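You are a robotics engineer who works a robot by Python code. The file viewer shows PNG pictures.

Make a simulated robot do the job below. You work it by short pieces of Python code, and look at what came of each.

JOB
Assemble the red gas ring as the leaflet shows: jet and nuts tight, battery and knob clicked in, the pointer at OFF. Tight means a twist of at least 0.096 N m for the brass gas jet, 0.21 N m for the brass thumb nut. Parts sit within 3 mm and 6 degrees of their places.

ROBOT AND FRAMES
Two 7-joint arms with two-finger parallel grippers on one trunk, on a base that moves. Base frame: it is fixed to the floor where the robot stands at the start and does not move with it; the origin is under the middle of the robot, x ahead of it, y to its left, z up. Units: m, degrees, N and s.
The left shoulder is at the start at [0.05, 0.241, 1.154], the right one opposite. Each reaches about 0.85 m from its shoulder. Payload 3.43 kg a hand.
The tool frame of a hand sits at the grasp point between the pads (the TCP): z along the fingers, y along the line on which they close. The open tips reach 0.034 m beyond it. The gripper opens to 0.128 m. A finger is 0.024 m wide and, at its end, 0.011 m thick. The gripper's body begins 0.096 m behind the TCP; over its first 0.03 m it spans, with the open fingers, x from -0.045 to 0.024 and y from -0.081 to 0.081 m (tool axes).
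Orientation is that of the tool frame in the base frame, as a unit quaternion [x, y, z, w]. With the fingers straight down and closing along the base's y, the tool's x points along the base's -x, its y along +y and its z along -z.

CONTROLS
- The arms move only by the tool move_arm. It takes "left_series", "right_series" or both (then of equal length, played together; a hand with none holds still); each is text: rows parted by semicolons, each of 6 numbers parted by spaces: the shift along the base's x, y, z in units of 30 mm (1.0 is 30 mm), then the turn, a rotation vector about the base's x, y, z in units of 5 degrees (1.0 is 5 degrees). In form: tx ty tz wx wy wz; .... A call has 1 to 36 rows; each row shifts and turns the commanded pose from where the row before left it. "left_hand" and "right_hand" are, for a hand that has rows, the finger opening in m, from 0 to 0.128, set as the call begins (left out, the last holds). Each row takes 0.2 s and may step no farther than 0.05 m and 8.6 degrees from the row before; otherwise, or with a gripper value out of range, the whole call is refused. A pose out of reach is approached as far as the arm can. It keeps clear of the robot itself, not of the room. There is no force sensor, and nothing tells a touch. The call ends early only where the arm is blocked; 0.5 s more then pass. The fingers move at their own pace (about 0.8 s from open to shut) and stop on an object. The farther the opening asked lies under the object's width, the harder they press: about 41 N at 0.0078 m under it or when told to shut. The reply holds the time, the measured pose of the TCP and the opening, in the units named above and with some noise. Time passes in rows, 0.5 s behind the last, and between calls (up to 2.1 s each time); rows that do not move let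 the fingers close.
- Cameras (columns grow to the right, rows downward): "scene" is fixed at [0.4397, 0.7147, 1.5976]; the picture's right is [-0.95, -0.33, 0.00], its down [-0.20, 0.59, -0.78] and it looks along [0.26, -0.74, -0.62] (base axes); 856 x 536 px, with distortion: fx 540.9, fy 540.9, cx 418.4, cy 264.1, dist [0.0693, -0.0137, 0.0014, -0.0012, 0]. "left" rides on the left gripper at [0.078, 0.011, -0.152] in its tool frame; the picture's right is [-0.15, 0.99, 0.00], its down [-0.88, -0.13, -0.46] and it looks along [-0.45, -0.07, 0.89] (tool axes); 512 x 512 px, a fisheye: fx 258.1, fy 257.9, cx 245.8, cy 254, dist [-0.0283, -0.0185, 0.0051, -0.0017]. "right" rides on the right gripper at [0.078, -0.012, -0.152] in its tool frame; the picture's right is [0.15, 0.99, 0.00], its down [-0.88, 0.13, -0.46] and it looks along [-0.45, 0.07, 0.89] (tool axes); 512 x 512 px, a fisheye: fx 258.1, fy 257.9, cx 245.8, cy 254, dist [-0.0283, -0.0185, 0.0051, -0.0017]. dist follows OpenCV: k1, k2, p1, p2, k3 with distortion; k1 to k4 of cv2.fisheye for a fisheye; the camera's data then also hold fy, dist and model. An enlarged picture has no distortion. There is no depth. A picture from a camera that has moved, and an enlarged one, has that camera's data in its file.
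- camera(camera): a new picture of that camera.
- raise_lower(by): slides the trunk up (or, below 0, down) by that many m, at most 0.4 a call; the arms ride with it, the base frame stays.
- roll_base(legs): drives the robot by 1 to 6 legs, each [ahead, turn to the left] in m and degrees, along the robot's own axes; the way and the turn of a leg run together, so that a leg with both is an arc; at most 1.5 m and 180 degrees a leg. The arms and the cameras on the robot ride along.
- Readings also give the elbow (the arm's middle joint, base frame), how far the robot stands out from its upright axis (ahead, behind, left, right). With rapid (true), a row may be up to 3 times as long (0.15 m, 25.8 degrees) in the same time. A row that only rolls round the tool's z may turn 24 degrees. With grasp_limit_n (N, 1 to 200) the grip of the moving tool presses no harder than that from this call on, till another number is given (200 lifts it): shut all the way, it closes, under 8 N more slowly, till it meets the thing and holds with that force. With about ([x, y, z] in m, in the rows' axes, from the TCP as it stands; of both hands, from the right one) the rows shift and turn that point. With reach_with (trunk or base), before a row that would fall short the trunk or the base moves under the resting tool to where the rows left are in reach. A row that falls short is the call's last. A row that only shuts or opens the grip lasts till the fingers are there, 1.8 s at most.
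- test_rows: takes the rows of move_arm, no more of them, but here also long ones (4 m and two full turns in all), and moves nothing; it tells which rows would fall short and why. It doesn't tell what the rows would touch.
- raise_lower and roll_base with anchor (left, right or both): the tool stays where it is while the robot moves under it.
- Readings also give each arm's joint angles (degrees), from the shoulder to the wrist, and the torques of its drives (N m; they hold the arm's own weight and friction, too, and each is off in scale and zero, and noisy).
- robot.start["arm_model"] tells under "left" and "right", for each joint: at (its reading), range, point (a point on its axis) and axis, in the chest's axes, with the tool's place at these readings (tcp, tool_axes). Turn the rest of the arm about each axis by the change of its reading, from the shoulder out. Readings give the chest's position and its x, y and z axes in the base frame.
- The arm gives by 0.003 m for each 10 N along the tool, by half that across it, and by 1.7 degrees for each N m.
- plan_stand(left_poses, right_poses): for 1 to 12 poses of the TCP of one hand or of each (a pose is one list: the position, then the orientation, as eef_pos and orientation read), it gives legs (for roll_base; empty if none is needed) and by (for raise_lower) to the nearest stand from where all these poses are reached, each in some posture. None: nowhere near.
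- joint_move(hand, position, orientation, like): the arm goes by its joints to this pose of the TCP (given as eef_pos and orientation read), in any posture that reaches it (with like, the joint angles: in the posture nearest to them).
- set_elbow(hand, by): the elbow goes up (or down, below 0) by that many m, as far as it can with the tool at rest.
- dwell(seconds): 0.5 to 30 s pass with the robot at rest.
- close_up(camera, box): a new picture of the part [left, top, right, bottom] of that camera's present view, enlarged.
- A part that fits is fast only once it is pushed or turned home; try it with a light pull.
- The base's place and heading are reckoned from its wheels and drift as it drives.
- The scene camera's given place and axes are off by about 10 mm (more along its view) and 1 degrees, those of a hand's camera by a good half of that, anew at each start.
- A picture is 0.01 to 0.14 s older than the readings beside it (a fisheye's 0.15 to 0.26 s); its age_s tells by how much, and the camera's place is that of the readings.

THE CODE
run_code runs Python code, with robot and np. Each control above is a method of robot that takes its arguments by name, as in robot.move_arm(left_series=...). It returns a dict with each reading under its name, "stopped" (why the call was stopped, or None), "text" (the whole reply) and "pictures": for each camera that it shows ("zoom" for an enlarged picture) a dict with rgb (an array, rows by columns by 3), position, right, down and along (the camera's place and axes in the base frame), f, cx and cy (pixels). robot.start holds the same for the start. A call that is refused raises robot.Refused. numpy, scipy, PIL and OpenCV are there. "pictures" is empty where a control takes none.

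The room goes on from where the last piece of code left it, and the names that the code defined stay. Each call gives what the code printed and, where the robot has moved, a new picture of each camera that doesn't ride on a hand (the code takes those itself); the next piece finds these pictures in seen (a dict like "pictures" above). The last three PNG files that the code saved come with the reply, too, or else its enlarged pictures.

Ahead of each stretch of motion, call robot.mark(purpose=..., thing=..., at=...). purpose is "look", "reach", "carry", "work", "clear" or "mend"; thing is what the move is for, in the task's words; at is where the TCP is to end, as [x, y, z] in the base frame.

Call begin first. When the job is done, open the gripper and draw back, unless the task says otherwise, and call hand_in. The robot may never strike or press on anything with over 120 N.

Request:
begin()

```text
The code runs in /workdir/runs/start0.
time: 0.0
left_eef_pos: [0.3906, 0.2047, 1.056]
left_orientation: [-0.001, 1.0, -0.001, 0.001]
left_finger_gap: 0.1277
left_joint angles: [105.5, 49.5, -82.0, 113.3, -72.5, 103.8, -113.2]
left_joint torques: [11.27, -1.65, 5.66, -0.73, 0.03, 0.12, -0.03]
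left_elbow: [0.2592, 0.465, 1.2159]
right_eef_pos: [0.3395, -0.1518, 1.0586]
right_orientation: [0.0, 1.0, 0.002, 0.0]
right_finger_gap: 0.1277
right_joint angles: [89.4, 38.3, -60.0, 121.2, -74.0, 115.2, -93.7]
right_joint torques: [10.93, 0.42, 5.12, -1.29, -0.1, 0.05, -0.1]
right_elbow: [0.3034, -0.4212, 1.162]
trunk travel left (down, up): [-0.325, 0.076]
robot x, y, heading: [-0.0025, 0.0006, 0.0]
stands out: [0.435, 0.28, 0.527, 0.489]
chest position: [0.0009, -0.0001, 1.1522]
chest axes: [[1.0, 0.0, 0.0], [0.0, 1.0, 0.0], [0.0, 0.0, 1.0]]
at 0 s; pictures: scene
```

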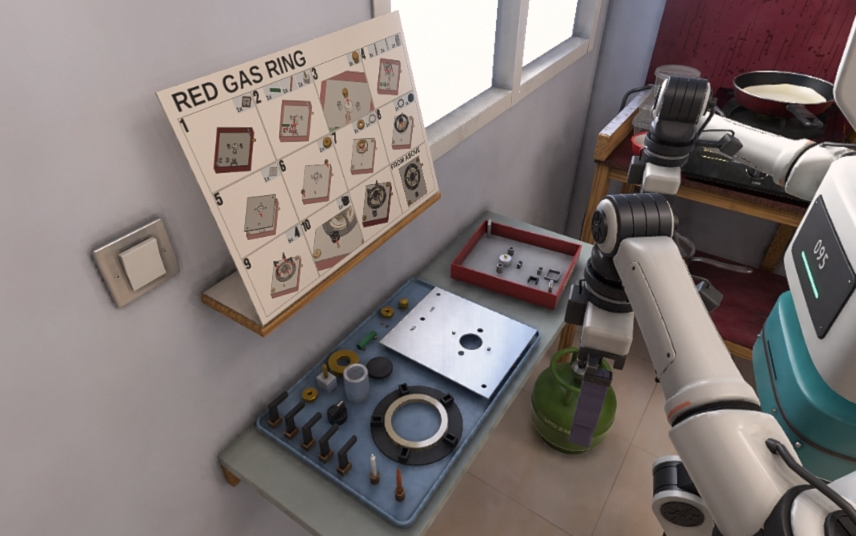

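```python
from PIL import Image
import json
print({k:(v if k not in('pictures','text') else '') for k,v in robot.start.items()})
def save(p,name):
    Image.fromarray(np.asarray(p['rgb']).astype(np.uint8)).save(name)
r=robot.close_up(camera='scene',box=[150,0,450,340])
p=r['pictures']['zoom']; print({k:(v if k!='rgb' else v.shape) for k,v in p.items()})
save(p,'leaf.png')
r=robot.close_up(camera='scene',box=[245,270,555,536])
save(r['pictures']['zoom'],'tray.png')
r=robot.close_up(camera='scene',box=[440,200,600,320])
save(r['pictures']['zoom'],'base.png')
```

```text
{'stopped': None, 'text': '', 'time': 0.0, 'left_eef_pos': [0.3906, 0.2047, 1.056], 'left_orientation': [-0.001, 1.0, -0.001, 0.001], 'left_finger_gap': 0.1277, 'left_joint angles': [105.5, 49.5, -82.0, 113.3, -72.5, 103.8, -113.2], 'left_joint torques': [11.27, -1.65, 5.66, -0.73, 0.03, 0.12, -0.03], 'left_elbow': [0.2592, 0.465, 1.2159], 'right_eef_pos': [0.3395, -0.1518, 1.0586], 'right_orientation': [0.0, 1.0, 0.002, 0.0], 'right_finger_gap': 0.1277, 'right_joint angles': [89.4, 38.3, -60.0, 121.2, -74.0, 115.2, -93.7], 'right_joint torques': [10.93, 0.42, 5.12, -1.29, -0.1, 0.05, -0.1], 'right_elbow': [0.3034, -0.4212, 1.162], 'trunk travel left (down, up)': [-0.325, 0.076], 'robot x, y, heading': [-0.0025, 0.0006, 0.0], 'stands out': [0.435, 0.28, 0.527, 0.489], 'chest position': [0.0009, -0.0001, 1.1522], 'chest axes': [[1.0, 0.0, 0.0], [0.0, 1.0, 0.0], [0.0, 0.0, 1.0]], 'pictures': '', 'arm_model': {'left': {'at': [105.48, 49.46, -81.98, 113.3, -72.49, 103.78, -113.18], 'range': [[-66.0, 170.0], [-23.0, 147.0], [-147.0, 147.0], [2.0, 144.0], [-164.0, 164.0], [-115.0, 115.0], [-172.0, 172.0]], 'point': [[0.05, 0.1768, 0.0], [0.05, 0.2412, 0.0], [0.1083, 0.3118, 0.0161], [0.258, 0.4638, 0.0605], [0.3118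, 0.3871, 0.0893], [0.3901, 0.2052, 0.1381], [0.3902, 0.2051, 0.0831]], 'axis': [[0.0, -1.0, 0.0], [-0.2668, 0.0, 0.9637], [-0.6265, -0.7599, -0.1734], [0.3664, -0.0907, -0.926], [-0.3841, 0.8917, -0.2393], [0.9185, 0.3955, -0.0003], [-0.0001, 0.0011, 1.0]], 'slides': [False, False, False, False, False, False, False], 'tcp': [0.3902, 0.2049, -0.0979], 'tool_axes': [[-1.0, -0.0021, -0.0001], [-0.0021, 1.0, -0.0011], [0.0001, -0.0011, -1.0]]}, 'right': {'at': [89.43, 38.32, -60.03, 121.2, -74.02, 115.16, -93.65], 'range': [[-66.0, 170.0], [-23.0, 147.0], [-147.0, 147.0], [2.0, 144.0], [-164.0, 164.0], [-115.0, 115.0], [-172.0, 172.0]], 'point': [[0.05, -0.1767, 0.0], [0.05, -0.2411, 0.0], [0.123, -0.2988, -0.0007], [0.3041, -0.4198, 0.0074], [0.3286, -0.3367, 0.0534], [0.3402, -0.1526, 0.1405], [0.3403, -0.1525, 0.0855]], 'axis': [[0.0, -1.0, 0.0], [-0.01, 0.0, -0.9999], [0.7846, -0.62, -0.0079], [-0.3011, -0.392, 0.8693], [0.0572, 0.9025, 0.4268], [-0.998, 0.0634, -0.0003], [0.0004, 0.0018, -1.0]], 'slides': [False, False, False, False, False, False, False], 'tcp': [0.3403, -0.1521, -0.0955], 'tool_axes': [[-1.0, -0.0004, -0.0004], [-0.0004, 1.0, 0.0018], [0.0004, 0.0018, -1.0]]}}}
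{'position': array([0.4397, 0.7147, 1.5976]), 'right': array([-0.9454, -0.3259,  0.    ]), 'down': array([-0.2019,  0.5858, -0.7849]), 'along': array([ 0.2558, -0.7421, -0.6196]), 'f': 862.9, 'cx': 612.8, 'cy': 415.7, 'age_s': 0.061, 'rgb': (537, 856, 3)}
at 0 s; pictures: leaf.png, tray.png, base.png
```

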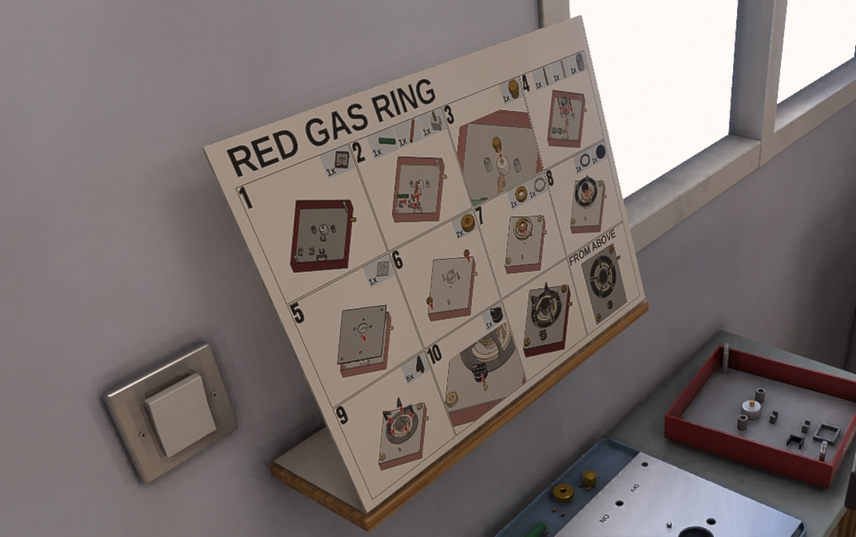

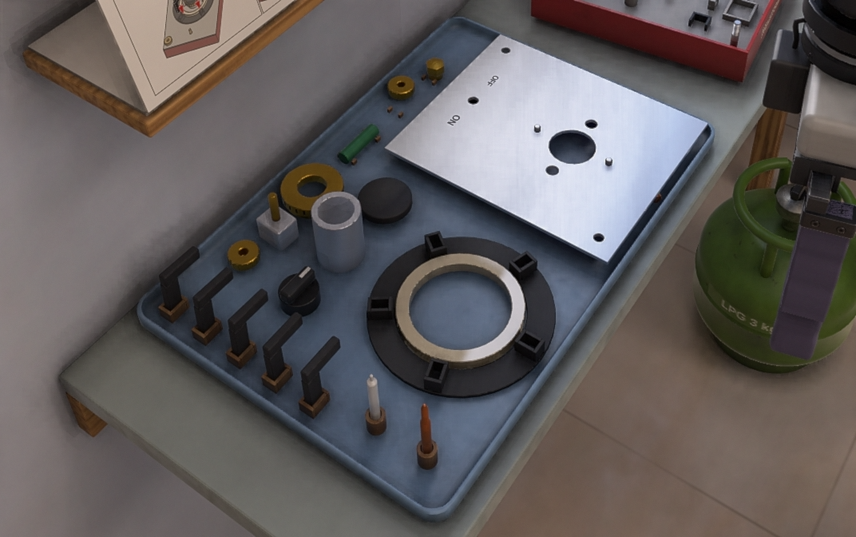

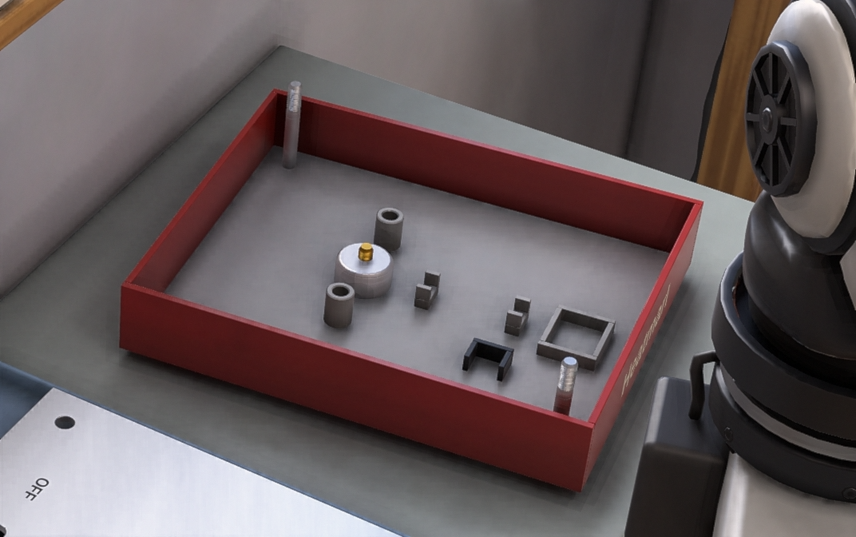

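```python
import cv2
def zoom(cam,box,name=None):
    r=robot.close_up(camera=cam,box=box); p=r['pictures']['zoom']
    if name: save(p,name)
    return p
z1=zoom('scene',[180,85,323,175],'a.png')
z2=zoom('scene',[275,45,418,135],'b.png')
z3=zoom('scene',[205,155,348,245],'c.png')
```

```text
at 0 s; pictures: a.png, b.png, c.png
```

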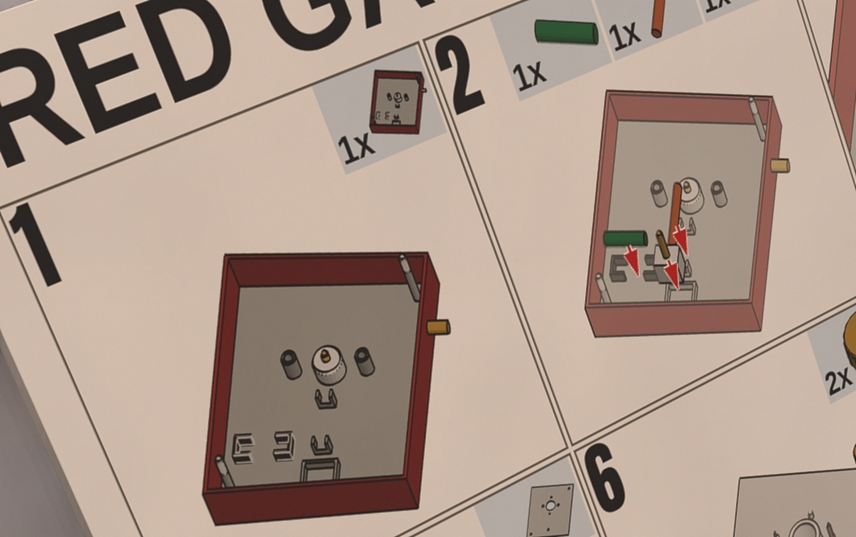

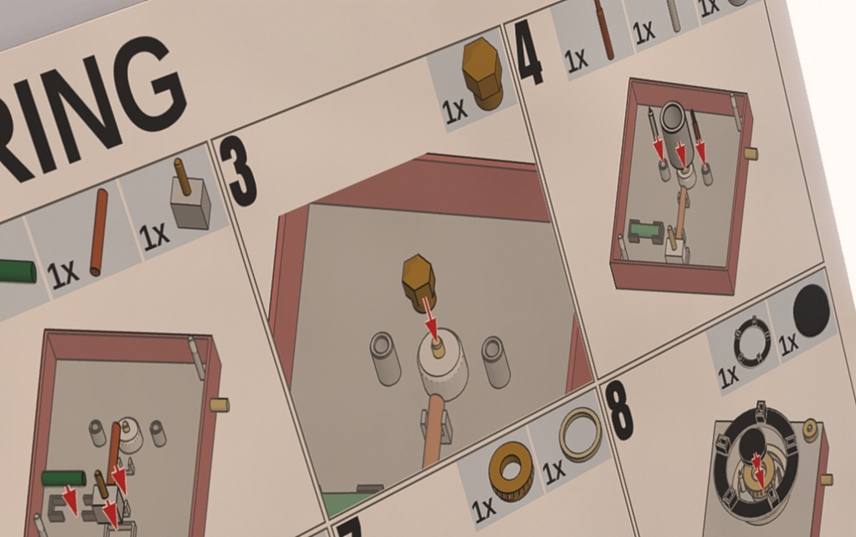

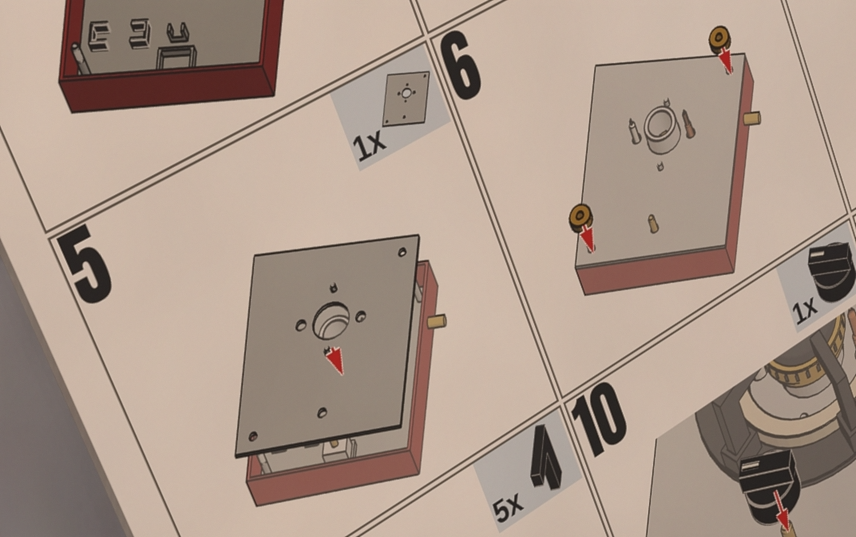

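```python
z4=zoom('scene',[305,95,448,185],'a.png')
z5=zoom('scene',[235,215,378,305],'b.png')
z6=zoom('scene',[305,145,448,235],'c.png')
```

```text
at 0 s; pictures: a.png, b.png, c.png
```

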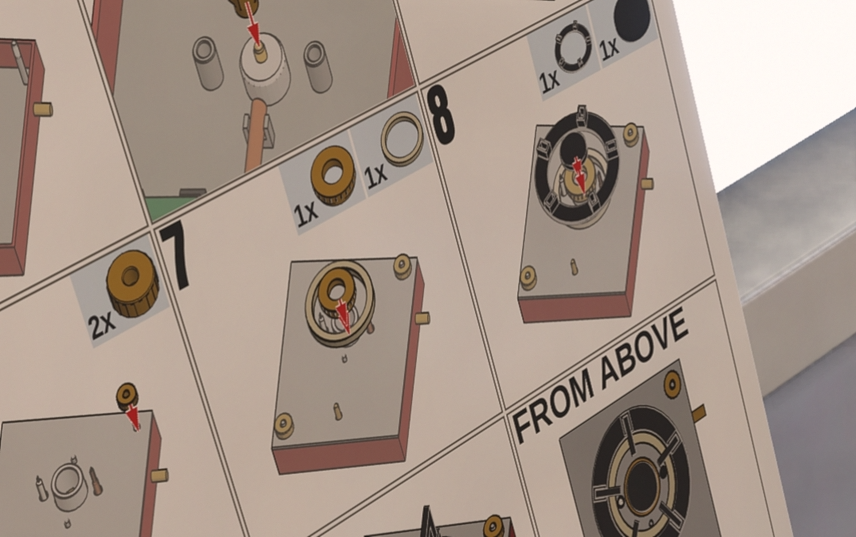

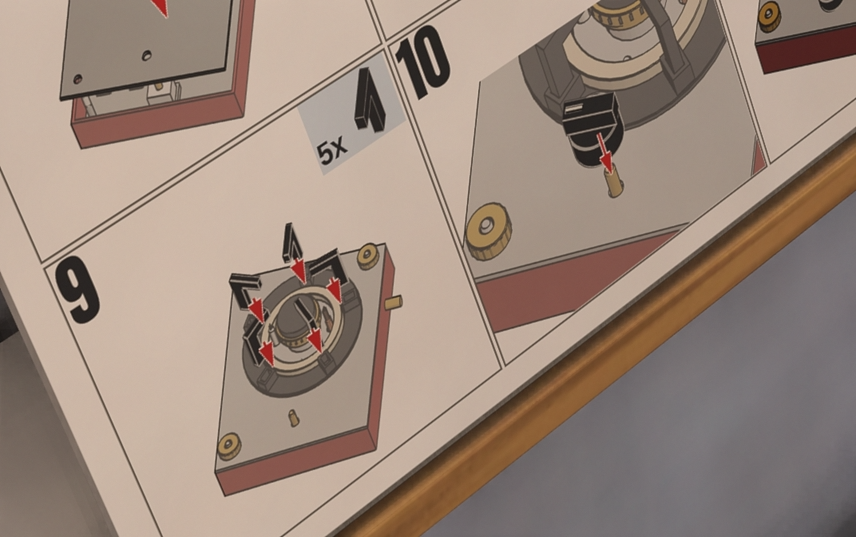

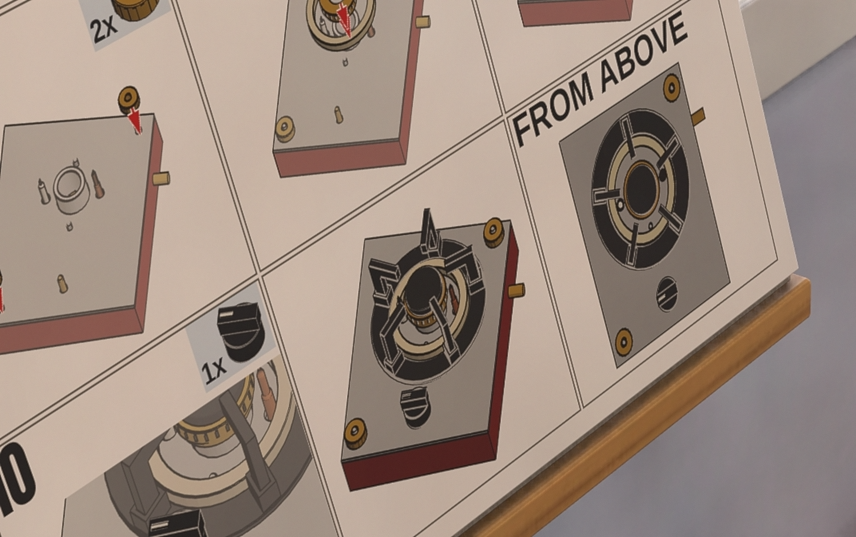

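```python
L0=robot.camera(camera='left')['pictures']['left']; R0=robot.camera(camera='right')['pictures']['right']
print({k:v for k,v in L0.items() if k!='rgb'})
Image.fromarray(np.hstack([L0['rgb'],R0['rgb']])).resize((2048,1024),Image.LANCZOS).save('a.png')
z1=zoom('scene',[325,275,468,365],'b.png')
z2=zoom('scene',[415,295,558,385],'c.png')
```

```text
{'position': array([0.3148, 0.2173, 1.2077]), 'right': array([ 0.1437,  0.9896, -0.001 ]), 'down': array([ 0.8808, -0.1274,  0.4559]), 'along': array([ 0.4511, -0.0664, -0.89  ]), 'f': 258.1, 'cx': 245.8, 'cy': 254.0, 'fy': 257.9, 'dist': array([-0.0283, -0.0185,  0.0051, -0.0017]), 'model': 'fisheye', 'age_s': 0.245}
at 0 s; pictures: b.png, c.png
```

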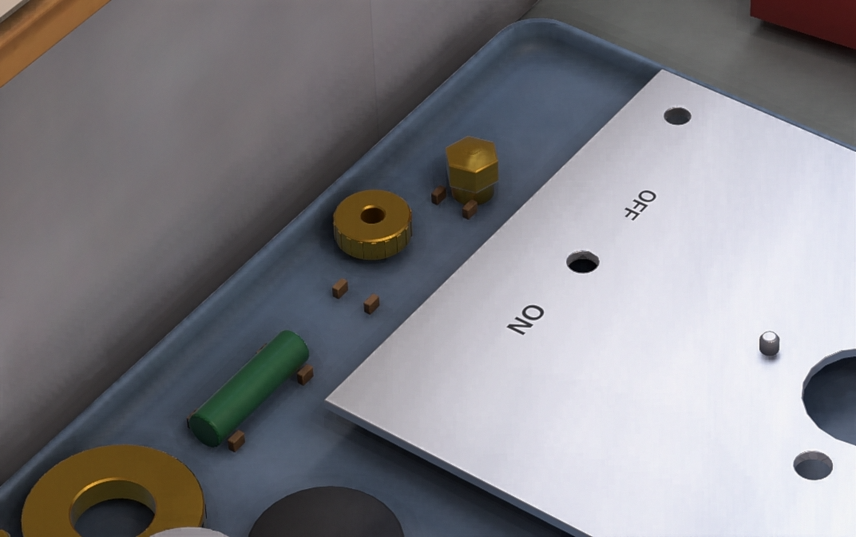

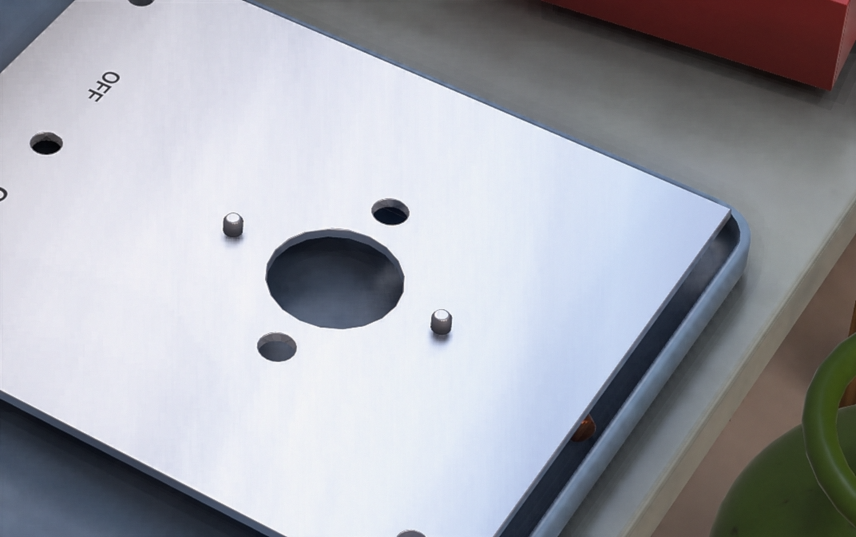

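View /workdir/runs/start0/a.png

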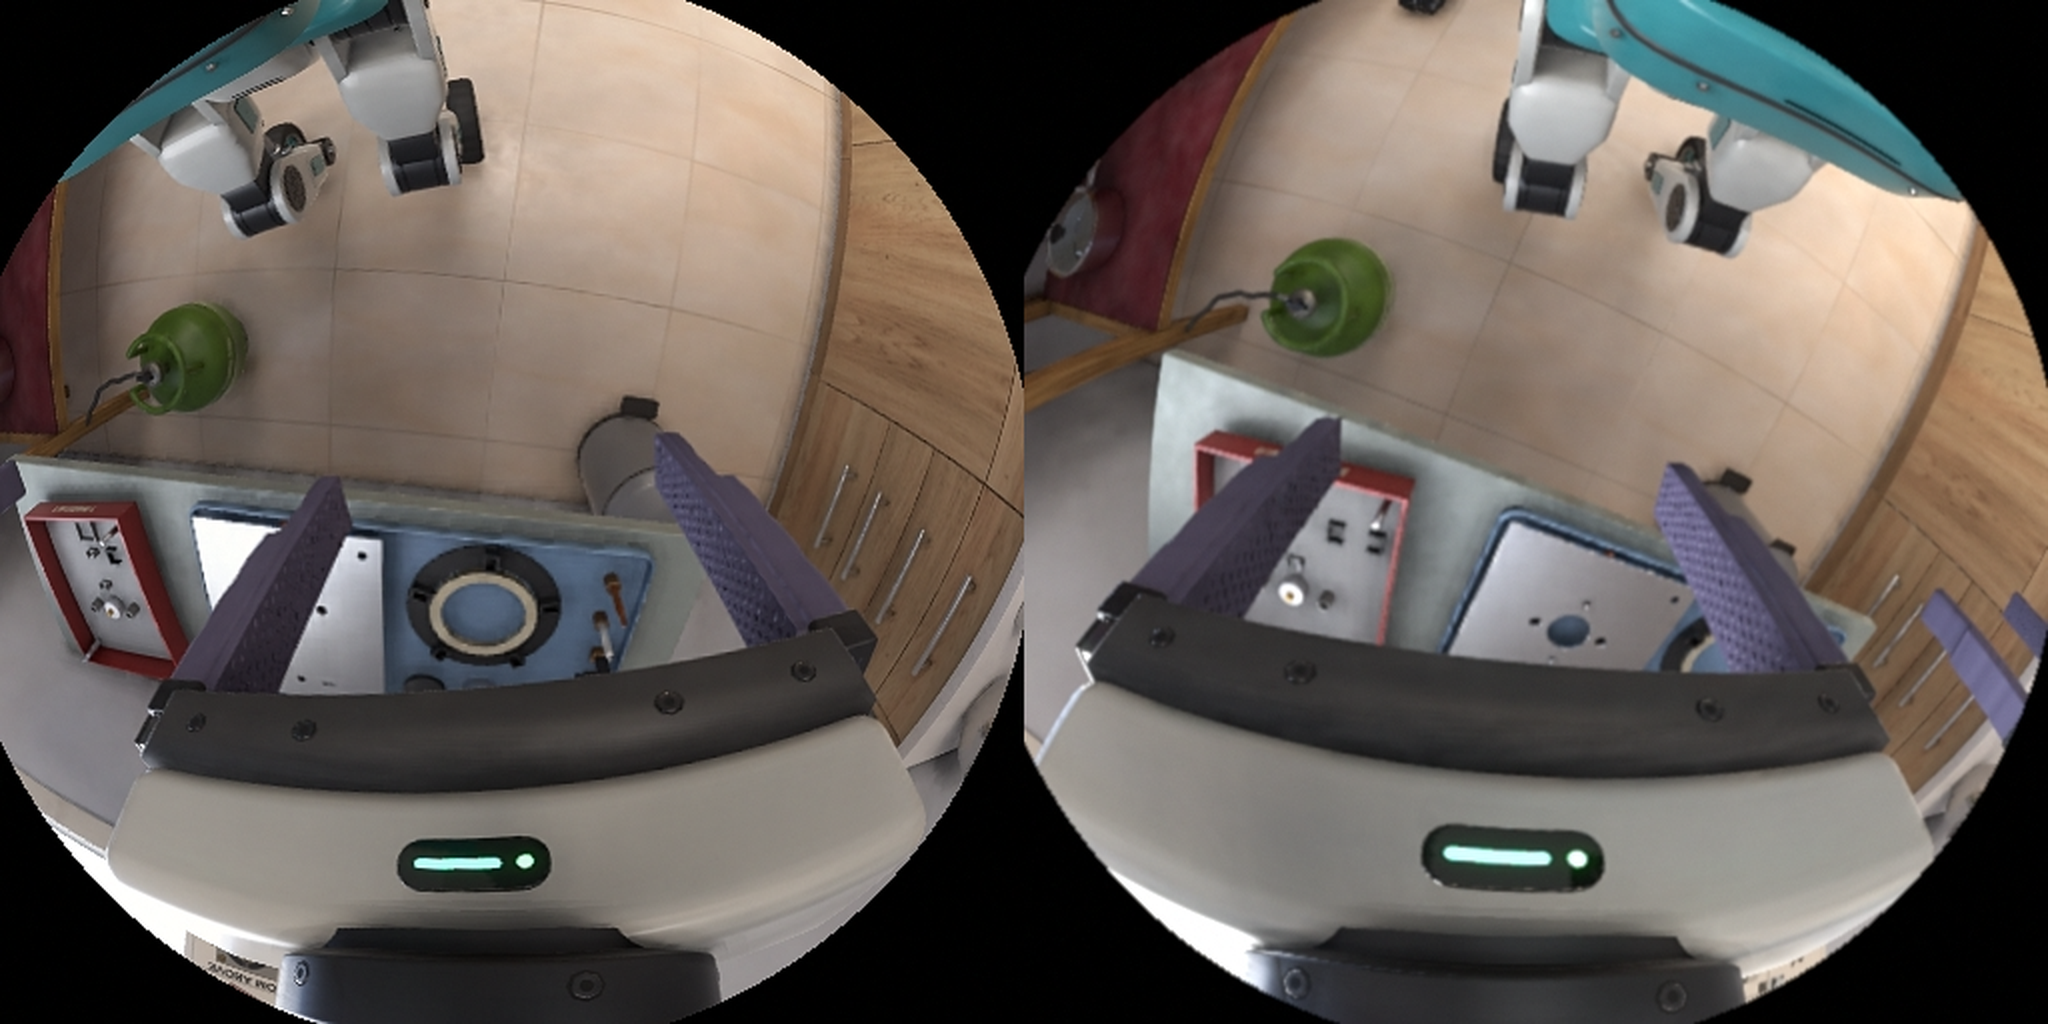

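```python
zr1=zoom('right',[220,240,350,345],'a.png')
zr2=zoom('right',[75,205,215,330],'b.png')
zl1=zoom('left',[85,240,215,350],'c.png')
print({k:(v if k!='rgb' else v.shape) for k,v in zr1.items()})
```

```text
{'position': array([ 0.2627, -0.165 ,  1.2098]), 'right': array([-0.1463,  0.9893,  0.0019]), 'down': array([0.8812, 0.1294, 0.4546]), 'along': array([ 0.4495,  0.0682, -0.8907]), 'f': 917.7, 'cx': 96.3, 'cy': 100.6, 'age_s': 0.19, 'rgb': (512, 512, 3)}
at 0 s; pictures: a.png, b.png, c.png
```

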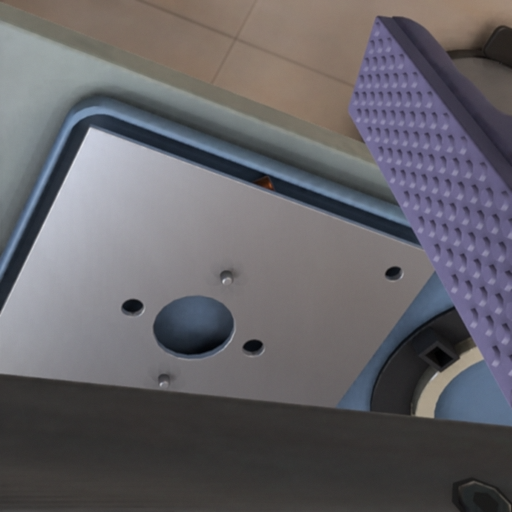

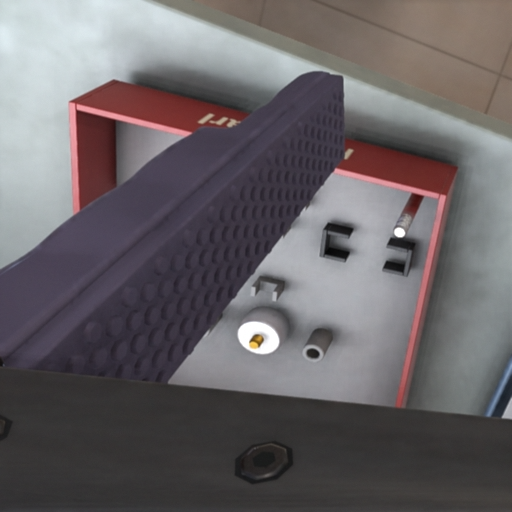

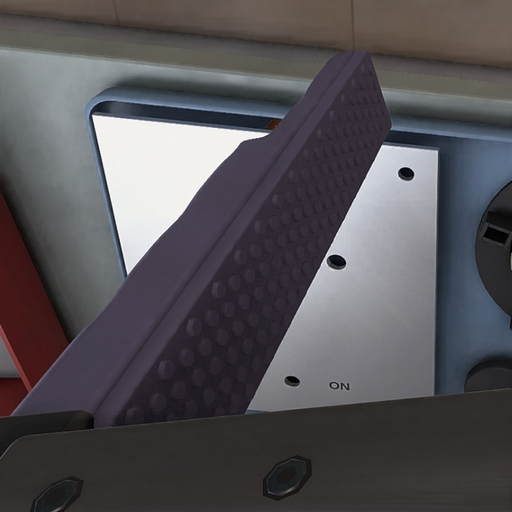

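```python
zs_a=zoom('scene',[250,360,393,450],'a.png')
zs_b=zoom('scene',[290,430,433,520],'b.png')
zs_c=zoom('scene',[345,375,488,475],'c.png')
```

```text
at 0 s; pictures: a.png, b.png, c.png
```

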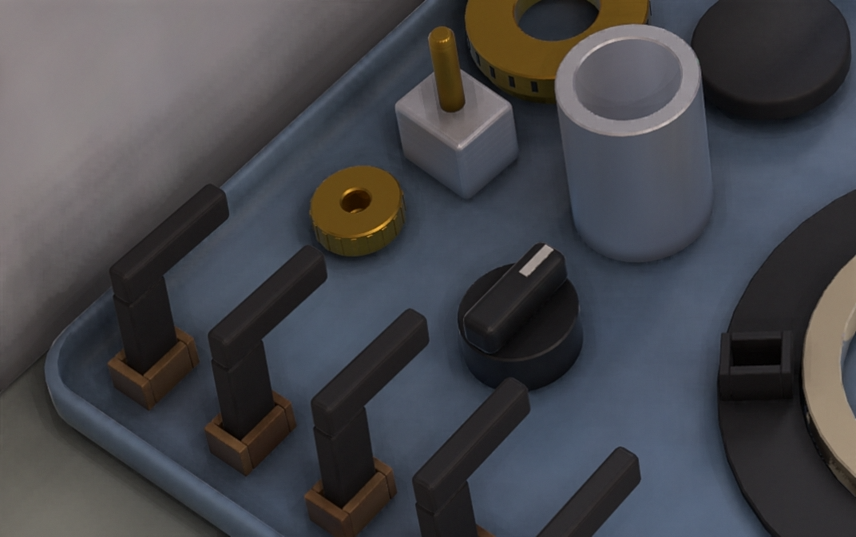

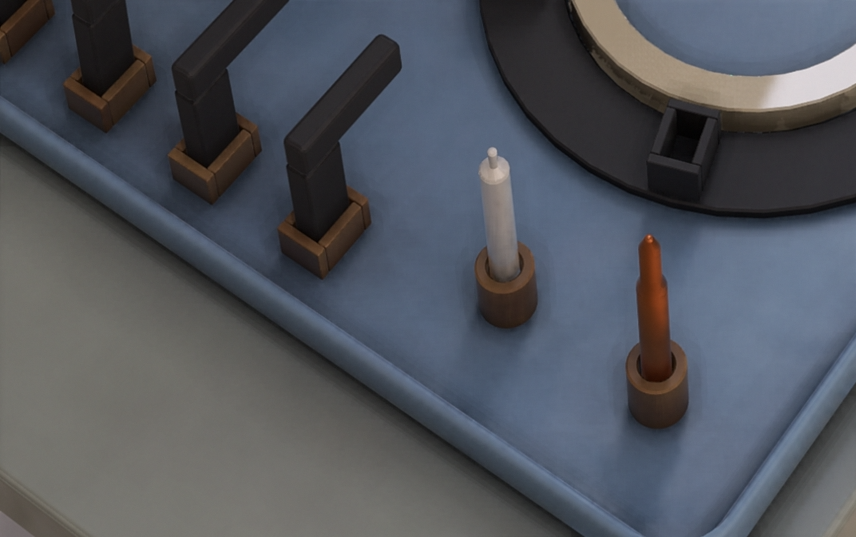

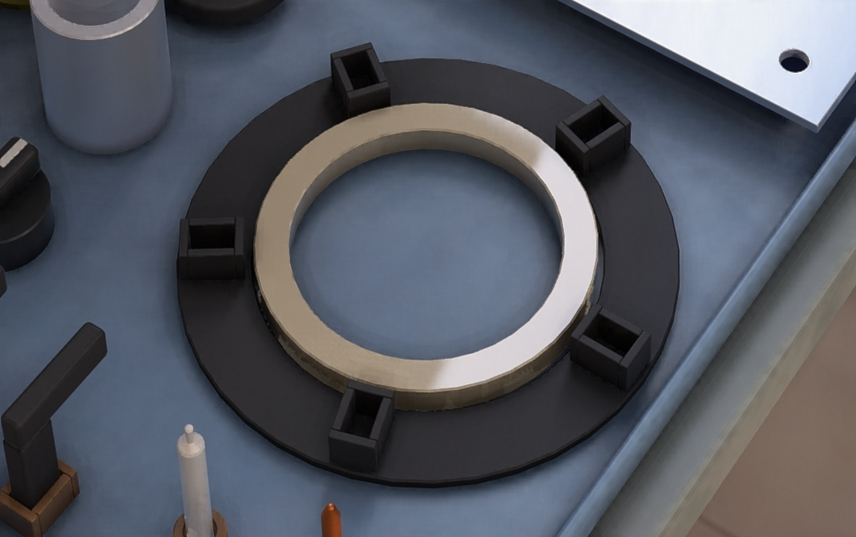

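```python
zs_d=zoom('scene',[285,335,428,425],'a.png')
zs_e=zoom('scene',[445,215,588,305],'b.png')
zl2=zoom('left',[190,255,340,355],'c.png')
```

```text
at 0 s; pictures: a.png, b.png, c.png
```

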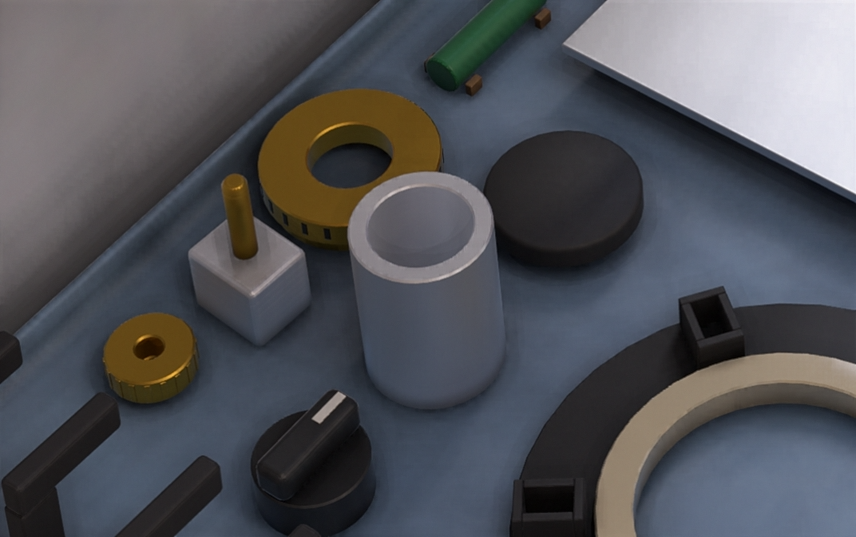

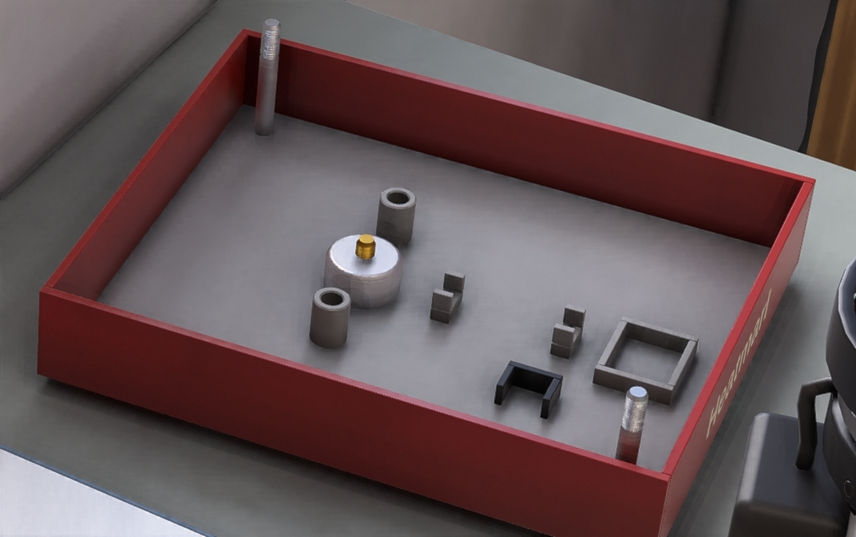

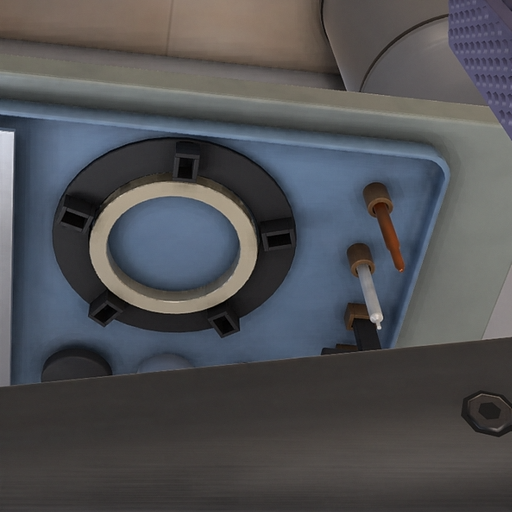

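```python
from scipy.spatial.transform import Rotation as Rot
from scipy.optimize import least_squares
np.set_printoptions(precision=4,suppress=True,linewidth=150)
def ray(p,u,v):
    x=(u-p['cx'])/p['f']; y=(v-p['cy'])/p.get('fy',p['f'])
    if 'dist' in p and p.get('model')=='fisheye':
        q=cv2.fisheye.undistortPoints(np.array([[[x,y]]],float),np.eye(3),np.array(p['dist'],float))[0,0]; x,y=q
    elif 'dist' in p:
        q=cv2.undistortPoints(np.array([[[x,y]]],float),np.eye(3),np.array(p['dist'],float))[0,0]; x,y=q
    d=np.array(p['right'])*x+np.array(p['down'])*y+np.array(p['along'])
    return np.array(p['position'],float),d/np.linalg.norm(d)
def tri(obs):
    A=np.zeros((3,3));b=np.zeros(3);rs=[ray(*o) for o in obs]
    for o,d in rs:
        M=np.eye(3)-np.outer(d,d);A+=M;b+=M@o
    X=np.linalg.solve(A,b)
    return X,[round(float(np.linalg.norm(np.cross(X-o,d)))*1000,1) for o,d in rs]
def onz(p,u,v,z):
    o,d=ray(p,u,v); return o+d*(z-o[2])/d[2]
zp1=z1; zp2=z2
print('plate corner',tri([(z2,731,209),(zr1,90,126),(zl1,93,114)]))
print('plate hole side',tri([(z2,390,211),(zr1,132,307)]))
print('plate hole side2',tri([(z2,276,346),(zr1,253,347),(zl1,336,262)]))
print('plate stud hole',tri([(zs_c,794,60),(zr1,393,273),(zl1,405,174)]))
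print('plate valve hole',tri([(z2,46,143),(zl1,292,381)]))
print('jet stub top',tri([(zs_e,366,239),(zr2,253,345)]))
print('stud top',tri([(zs_e,637,393),(zr2,399,232)]))
print('socket top',tri([(zs_e,331,297),(zr2,313,353)]))
print('base corner',tri([(zs_e,668,477),(zr2,448,194)]))
print('base corner2',tri([(zs_e,815,180),(zr2,70,103)]))
print('thermo tip',tri([(zs_b,650,238),(zl2,401,269)]))
print('ign tip',tri([(zs_b,492,151),(zl2,379,326)]))
```

```text
plate corner (array([ 0.4814, -0.128 ,  0.7922]), [14.9, 8.9, 9.3])
plate hole side (array([ 0.5877, -0.09  ,  0.7947]), [11.1, 11.1])
plate hole side2 (array([ 0.6116, -0.0126,  0.7956]), [12.9, 8.9, 7.7])
plate stud hole (array([0.5497, 0.0527, 0.7949]), [13.0, 7.6, 7.9])
plate valve hole (array([ 0.6965, -0.0555,  0.8177]), [3.9, 3.9])
jet stub top (array([ 0.5867, -0.3426,  0.8143]), [13.4, 13.4])
stud top (array([ 0.4697, -0.2434,  0.8407]), [12.3, 12.3])
socket top (array([ 0.5927, -0.3056,  0.8093]), [12.7, 12.7])
base corner (array([ 0.4523, -0.2207,  0.8214]), [10.9, 10.9])
base corner2 (array([ 0.4214, -0.4238,  0.827 ]), [14.2, 14.2])
thermo tip (array([0.6181, 0.2965, 0.8599]), [7.2, 7.2])
ign tip (array([0.6655, 0.2839, 0.854 ]), [6.5, 6.5])
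at 0 s; pictures: none, as the robot has not moved
```

```python
def proj(p,X):
    X=np.atleast_2d(X)-np.array(p['position'])
    x=X@np.array(p['right']);y=X@np.array(p['down']);z=X@np.array(p['along'])
    if 'dist' in p and p.get('model')=='fisheye':
        r=np.hypot(x,y);th=np.arctan2(r,z);k=p['dist']
        td=th*(1+k[0]*th**2+k[1]*th**4+k[2]*th**6+k[3]*th**8)
        a=x/np.maximum(r,1e-12)*td;b=y/np.maximum(r,1e-12)*td
    else:
        a=x/z;b=y/z
        if 'dist' in p:
            k1,k2,p1,p2,k3=p['dist'];r2=a*a+b*b;c=1+k1*r2+k2*r2**2+k3*r2**3
            a,b=a*c+2*p1*a*b+p2*(r2+2*a*a), b*c+p1*(r2+2*b*b)+2*p2*a*b
    return np.stack([a*p['f']+p['cx'],b*p.get('fy',p['f'])+p['cy']],-1)
fl1=zoom('left',[120,220,205,305]); fl2=zoom('left',[300,195,385,280])
fr1=zoom('right',[105,190,190,275]); fr2=zoom('right',[290,210,375,295])
Image.fromarray(np.vstack([np.hstack([fl1['rgb'],fl2['rgb']]),np.hstack([fr1['rgb'],fr2['rgb']])])).save('a.png')
fs=zoom('scene',[520,360,663,460],'b.png')
for i in range(3):
    r=robot.camera(camera='left'); print(r.keys(), r['pictures']['left']['position'],r['pictures']['left']['along'])
print(r['text'])
```

```text
dict_keys(['stopped', 'text', 'taken', 'pictures']) [0.3148 0.2173 1.2077] [ 0.4511 -0.0664 -0.89  ]
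dict_keys(['stopped', 'text', 'taken', 'pictures']) [0.3148 0.2173 1.2077] [ 0.4511 -0.0664 -0.89  ]
dict_keys(['stopped', 'text', 'taken', 'pictures']) [0.3148 0.2173 1.2077] [ 0.4511 -0.0664 -0.89  ]
taken
at 0 s; pictures: a.png, b.png
```

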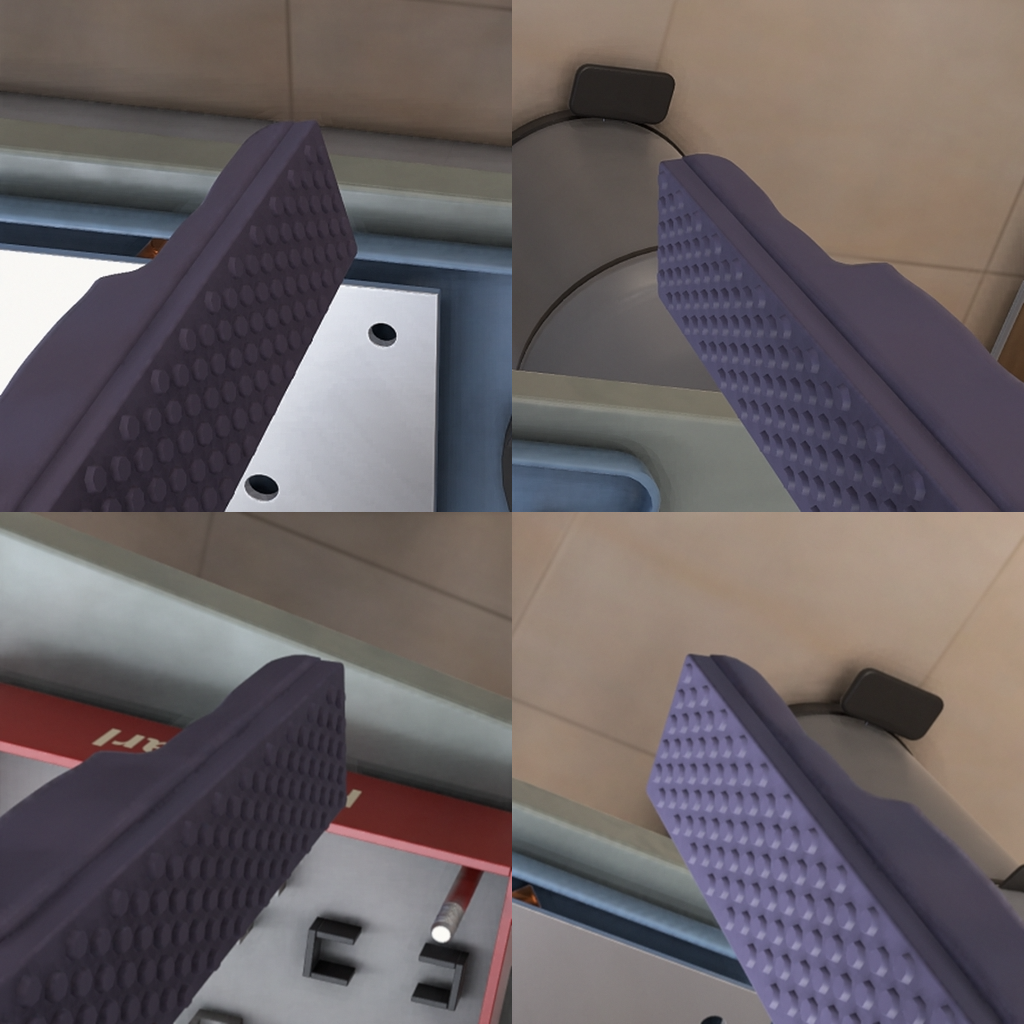

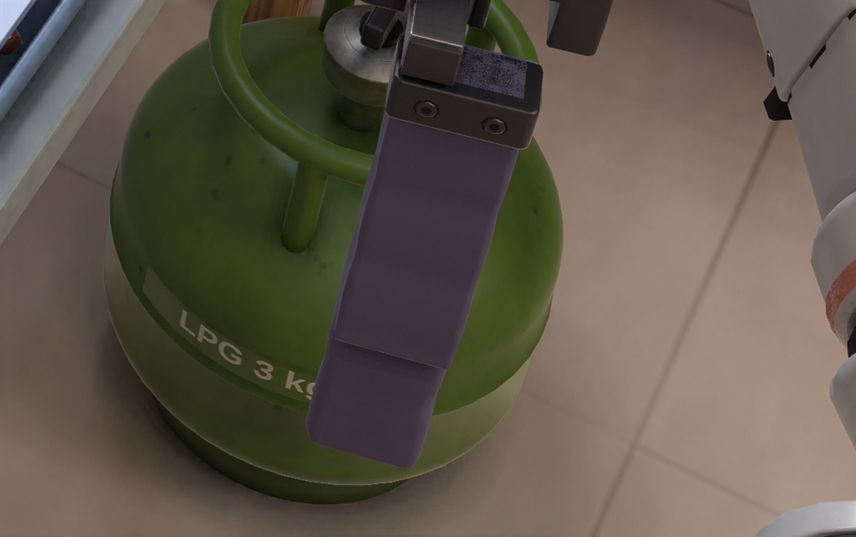

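View /workdir/runs/start0/a.png

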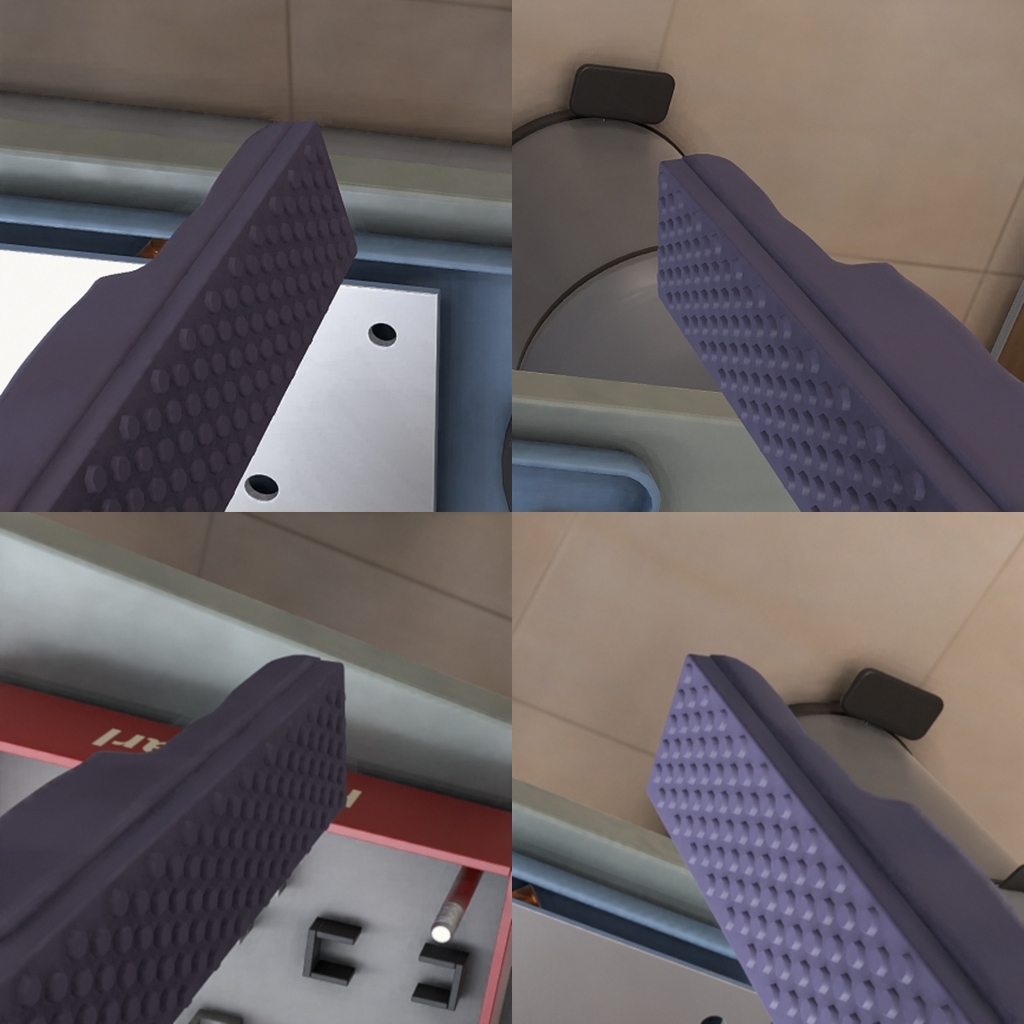

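```python
rs=[]
for i in range(6):
    r=robot.dwell(seconds=0.5)
    pl=robot.camera(camera='left')['pictures']['left']; pr=robot.camera(camera='right')['pictures']['right']
    rs.append((r,pl,pr))
    print(r['time'],r['left_eef_pos'],r['left_orientation'],r['left_finger_gap'],pl['position'],pl['along'],r['left_joint torques'],r['robot x, y, heading'],r['chest position'])
for r,pl,pr in rs: print(r['right_eef_pos'],r['right_orientation'],pr['position'],pr['along'],r['right_joint angles'],r['right_joint torques'])
print(r['text'])
```

```text
0.5 [0.3905, 0.2047, 1.0559] [-0.001, 1.0, -0.001, 0.001] 0.1277 [0.3148 0.2173 1.2076] [ 0.4508 -0.0663 -0.8901] [11.54, -1.87, 5.58, -0.71, -0.07, 0.16, 0.02] [-0.0025, 0.0006, 0.0] [0.0009, -0.0001, 1.1522]
1.0 [0.3906, 0.2047, 1.0559] [-0.001, 1.0, -0.001, 0.001] 0.1277 [0.3148 0.2173 1.2076] [ 0.451  -0.0664 -0.89  ] [11.45, -1.52, 5.42, -0.77, -0.01, 0.11, 0.03] [-0.0025, 0.0006, 0.0] [0.0009, -0.0001, 1.1523]
1.5 [0.3906, 0.2047, 1.056] [-0.001, 1.0, -0.001, 0.001] 0.1277 [0.3148 0.2173 1.2076] [ 0.451  -0.0664 -0.89  ] [11.05, -1.42, 5.89, -1.08, 0.0, 0.11, -0.05] [-0.0025, 0.0006, 0.0] [0.0009, -0.0001, 1.1522]
2.0 [0.3906, 0.2047, 1.0559] [-0.001, 1.0, -0.001, 0.001] 0.1277 [0.3148 0.2173 1.2076] [ 0.451  -0.0664 -0.89  ] [11.33, -2.02, 5.9, -0.82, -0.01, 0.11, 0.03] [-0.0025, 0.0006, 0.0] [0.0009, -0.0001, 1.1522]
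2.5 [0.3906, 0.2047, 1.056] [-0.001, 1.0, -0.001, 0.001] 0.1277 [0.3148 0.2173 1.2077] [ 0.4511 -0.0664 -0.89  ] [11.52, -1.85, 5.63, -0.77, -0.04, 0.1, 0.01] [-0.0025, 0.0006, 0.0] [0.0009, -0.0001, 1.1522]
3.1 [0.3906, 0.2047, 1.0559] [-0.001, 1.0, -0.001, 0.001] 0.1277 [0.3148 0.2173 1.2076] [ 0.451  -0.0664 -0.89  ] [11.4, -1.43, 5.55, -0.68, 0.03, 0.1, -0.03] [-0.0025, 0.0006, 0.0] [0.0009, -0.0001, 1.1523]
[0.3396, -0.1518, 1.0586] [0.0, 1.0, 0.002, 0.0] [ 0.2627 -0.165   1.2098] [ 0.4495  0.0683 -0.8907] [89.4, 38.3, -60.0, 121.2, -74.0, 115.2, -93.7] [11.26, 0.26, 5.1, -1.44, -0.12, 0.02, -0.14]
[0.3395, -0.1518, 1.0586] [0.0, 1.0, 0.002, 0.0] [ 0.2627 -0.165   1.2098] [ 0.4495  0.0682 -0.8907] [89.4, 38.3, -60.0, 121.2, -74.0, 115.2, -93.7] [11.2, 0.21, 5.15, -1.32, -0.1, 0.07, -0.1]
[0.3395, -0.1518, 1.0586] [0.0, 1.0, 0.002, 0.0] [ 0.2627 -0.165   1.2098] [ 0.4496  0.0682 -0.8907] [89.4, 38.3, -60.0, 121.2, -74.0, 115.2, -93.7] [11.1, 0.35, 4.97, -1.2, -0.12, 0.0, -0.08]
[0.3395, -0.1518, 1.0586] [0.0, 1.0, 0.002, 0.0] [ 0.2627 -0.165   1.2098] [ 0.4496  0.0682 -0.8907] [89.4, 38.3, -60.0, 121.2, -74.0, 115.2, -93.7] [10.87, 0.4, 5.32, -1.17, -0.1, 0.01, -0.12]
[0.3395, -0.1518, 1.0586] [0.0, 1.0, 0.002, 0.0] [ 0.2627 -0.165   1.2098] [ 0.4496  0.0682 -0.8907] [89.4, 38.3, -60.0, 121.2, -74.0, 115.2, -93.7] [11.19, 0.44, 5.33, -1.2, -0.07, 0.05, -0.07]
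[0.3395, -0.1518, 1.0586] [0.0, 1.0, 0.002, 0.0] [ 0.2627 -0.165   1.2098] [ 0.4496  0.0682 -0.8907] [89.4, 38.3, -60.0, 121.2, -74.0, 115.2, -93.7] [10.89, 0.51, 5.17, -1.31, -0.09, 0.05, -0.11]
time: 3.1
left_eef_pos: [0.3906, 0.2047, 1.0559]
left_orientation: [-0.001, 1.0, -0.001, 0.001]
left_finger_gap: 0.1277
left_joint angles: [105.5, 49.5, -82.0, 113.3, -72.5, 103.8, -113.2]
left_joint torques: [11.4, -1.43, 5.55, -0.68, 0.03, 0.1, -0.03]
left_elbow: [0.2592, 0.465, 1.2159]
right_eef_pos: [0.3395, -0.1518, 1.0586]
right_orientation: [0.0, 1.0, 0.002, 0.0]
right_finger_gap: 0.1277
right_joint angles: [89.4, 38.3, -60.0, 121.2, -74.0, 115.2, -93.7]
right_joint torques: [10.89, 0.51, 5.17, -1.31, -0.09, 0.05, -0.11]
right_elbow: [0.3034, -0.4212, 1.162]
trunk travel left (down, up): [-0.325, 0.076]
robot x, y, heading: [-0.0025, 0.0006, 0.0]
stands out: [0.435, 0.28, 0.527, 0.489]
chest position: [0.0009, -0.0001, 1.1523]
chest axes: [[1.0, 0.0, 0.0], [0.0, 1.0, 0.0], [0.0, 0.0, 1.0]]
at 3 s; pictures: scene
```

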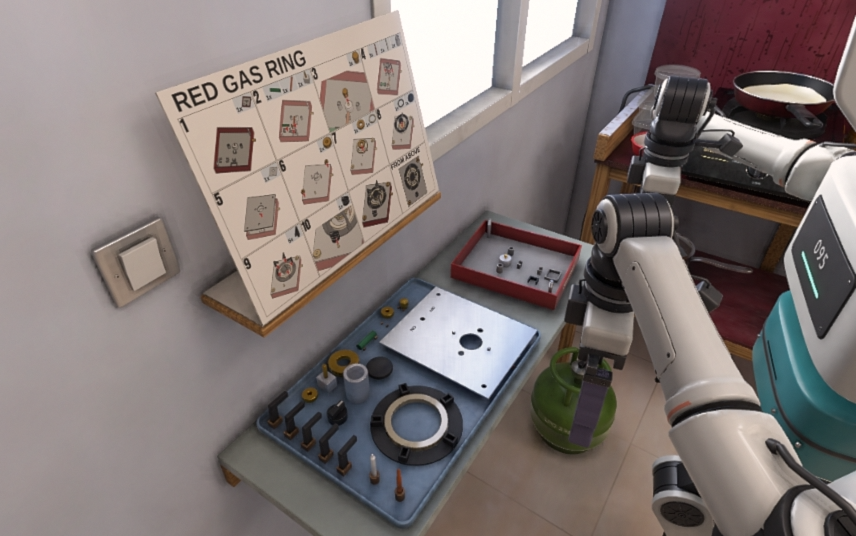

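```python
st=robot.start
def pose(r,h): return np.array(r[h+'_eef_pos']),Rot.from_quat(r[h+'_orientation']).as_matrix()
tipsL=[(fl1,(316,122),(0.012,-0.06385,0.034)),(fl1,(357,250),(-0.012,-0.06385,0.034)),(fl2,(148,162),(0.012,0.06385,0.034)),(fl2,(147,293),(-0.012,0.06385,0.034))]
tipsR=[(fr1,(343,151),(0.012,-0.06385,0.034)),(fr1,(346,278),(-0.012,-0.06385,0.034)),(fr2,(178,143),(0.012,0.06385,0.034)),(fr2,(136,278),(-0.012,0.06385,0.034))]
for h,T in (('left',tipsL),('right',tipsR)):
    t,R=pose(st,h)
    for p,uv,x in T:
        o,d=ray(p,*uv); o=R.T@(o-t); d=R.T@d
        print(h,uv,proj(p,t+R@np.array(x))[0], o+d*(0.034-o[2])/d[2], p['f'])
    print('mount',o, R.T@np.array(p['right']),R.T@np.array(p['down']),R.T@np.array(p['along']))
t,R=pose(st,'left')
for x in [(0.012,0.06385,0.034),(-0.012,0.06385,0.034),(0.012,-0.06385,0.034),(-0.012,-0.06385,0.034),(0.012,0.07485,0.034),(-0.012,0.07485,0.034)]:
    print(x,proj(fs,t+R@np.array(x)))
```

```text
left (316, 122) [280.6883  82.162 ] [ 0.0049 -0.0605  0.034 ] 1332.3
left (357, 250) [325.6823 222.7857] [-0.0175 -0.0603  0.034 ] 1332.3
left (148, 162) [126.2579 118.2812] [0.0045 0.0671 0.034 ] 1259.2
left (147, 293) [126.9277 262.8456] [-0.0178  0.067   0.034 ] 1259.2
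mount [ 0.0755  0.0124 -0.1519] [-0.1457  0.9893 -0.0007] [-0.8815 -0.1301 -0.4539] [-0.4492 -0.0655  0.891 ]
right (343, 151) [396.1237 157.7557] [ 0.0119 -0.0719  0.034 ] 1243.0
right (346, 278) [395.3166 299.8722] [-0.0093 -0.0717  0.034 ] 1243.0
right (178, 143) [213.2588 151.579 ] [0.0126 0.0582 0.034 ] 1324.9
right (136, 278) [168.3471 290.8738] [-0.0105  0.0582  0.034 ] 1324.9
mount [ 0.0768 -0.0126 -0.1513] [0.1463 0.9893 0.0021] [-0.8812  0.1312 -0.4541] [-0.4495  0.0646  0.891 ]
(0.012, 0.06385, 0.034) [[388.1235 372.5661]]
(-0.012, 0.06385, 0.034) [[282.2179 343.7058]]
(0.012, -0.06385, 0.034) [[436.7967 -22.9542]]
(-0.012, -0.06385, 0.034) [[343.4795 -45.172 ]]
(0.012, 0.07485, 0.034) [[383.2816 411.9113]]
(-0.012, 0.07485, 0.034) [[276.1312 382.3433]]
at 3 s; pictures: none, as the robot has not moved
```

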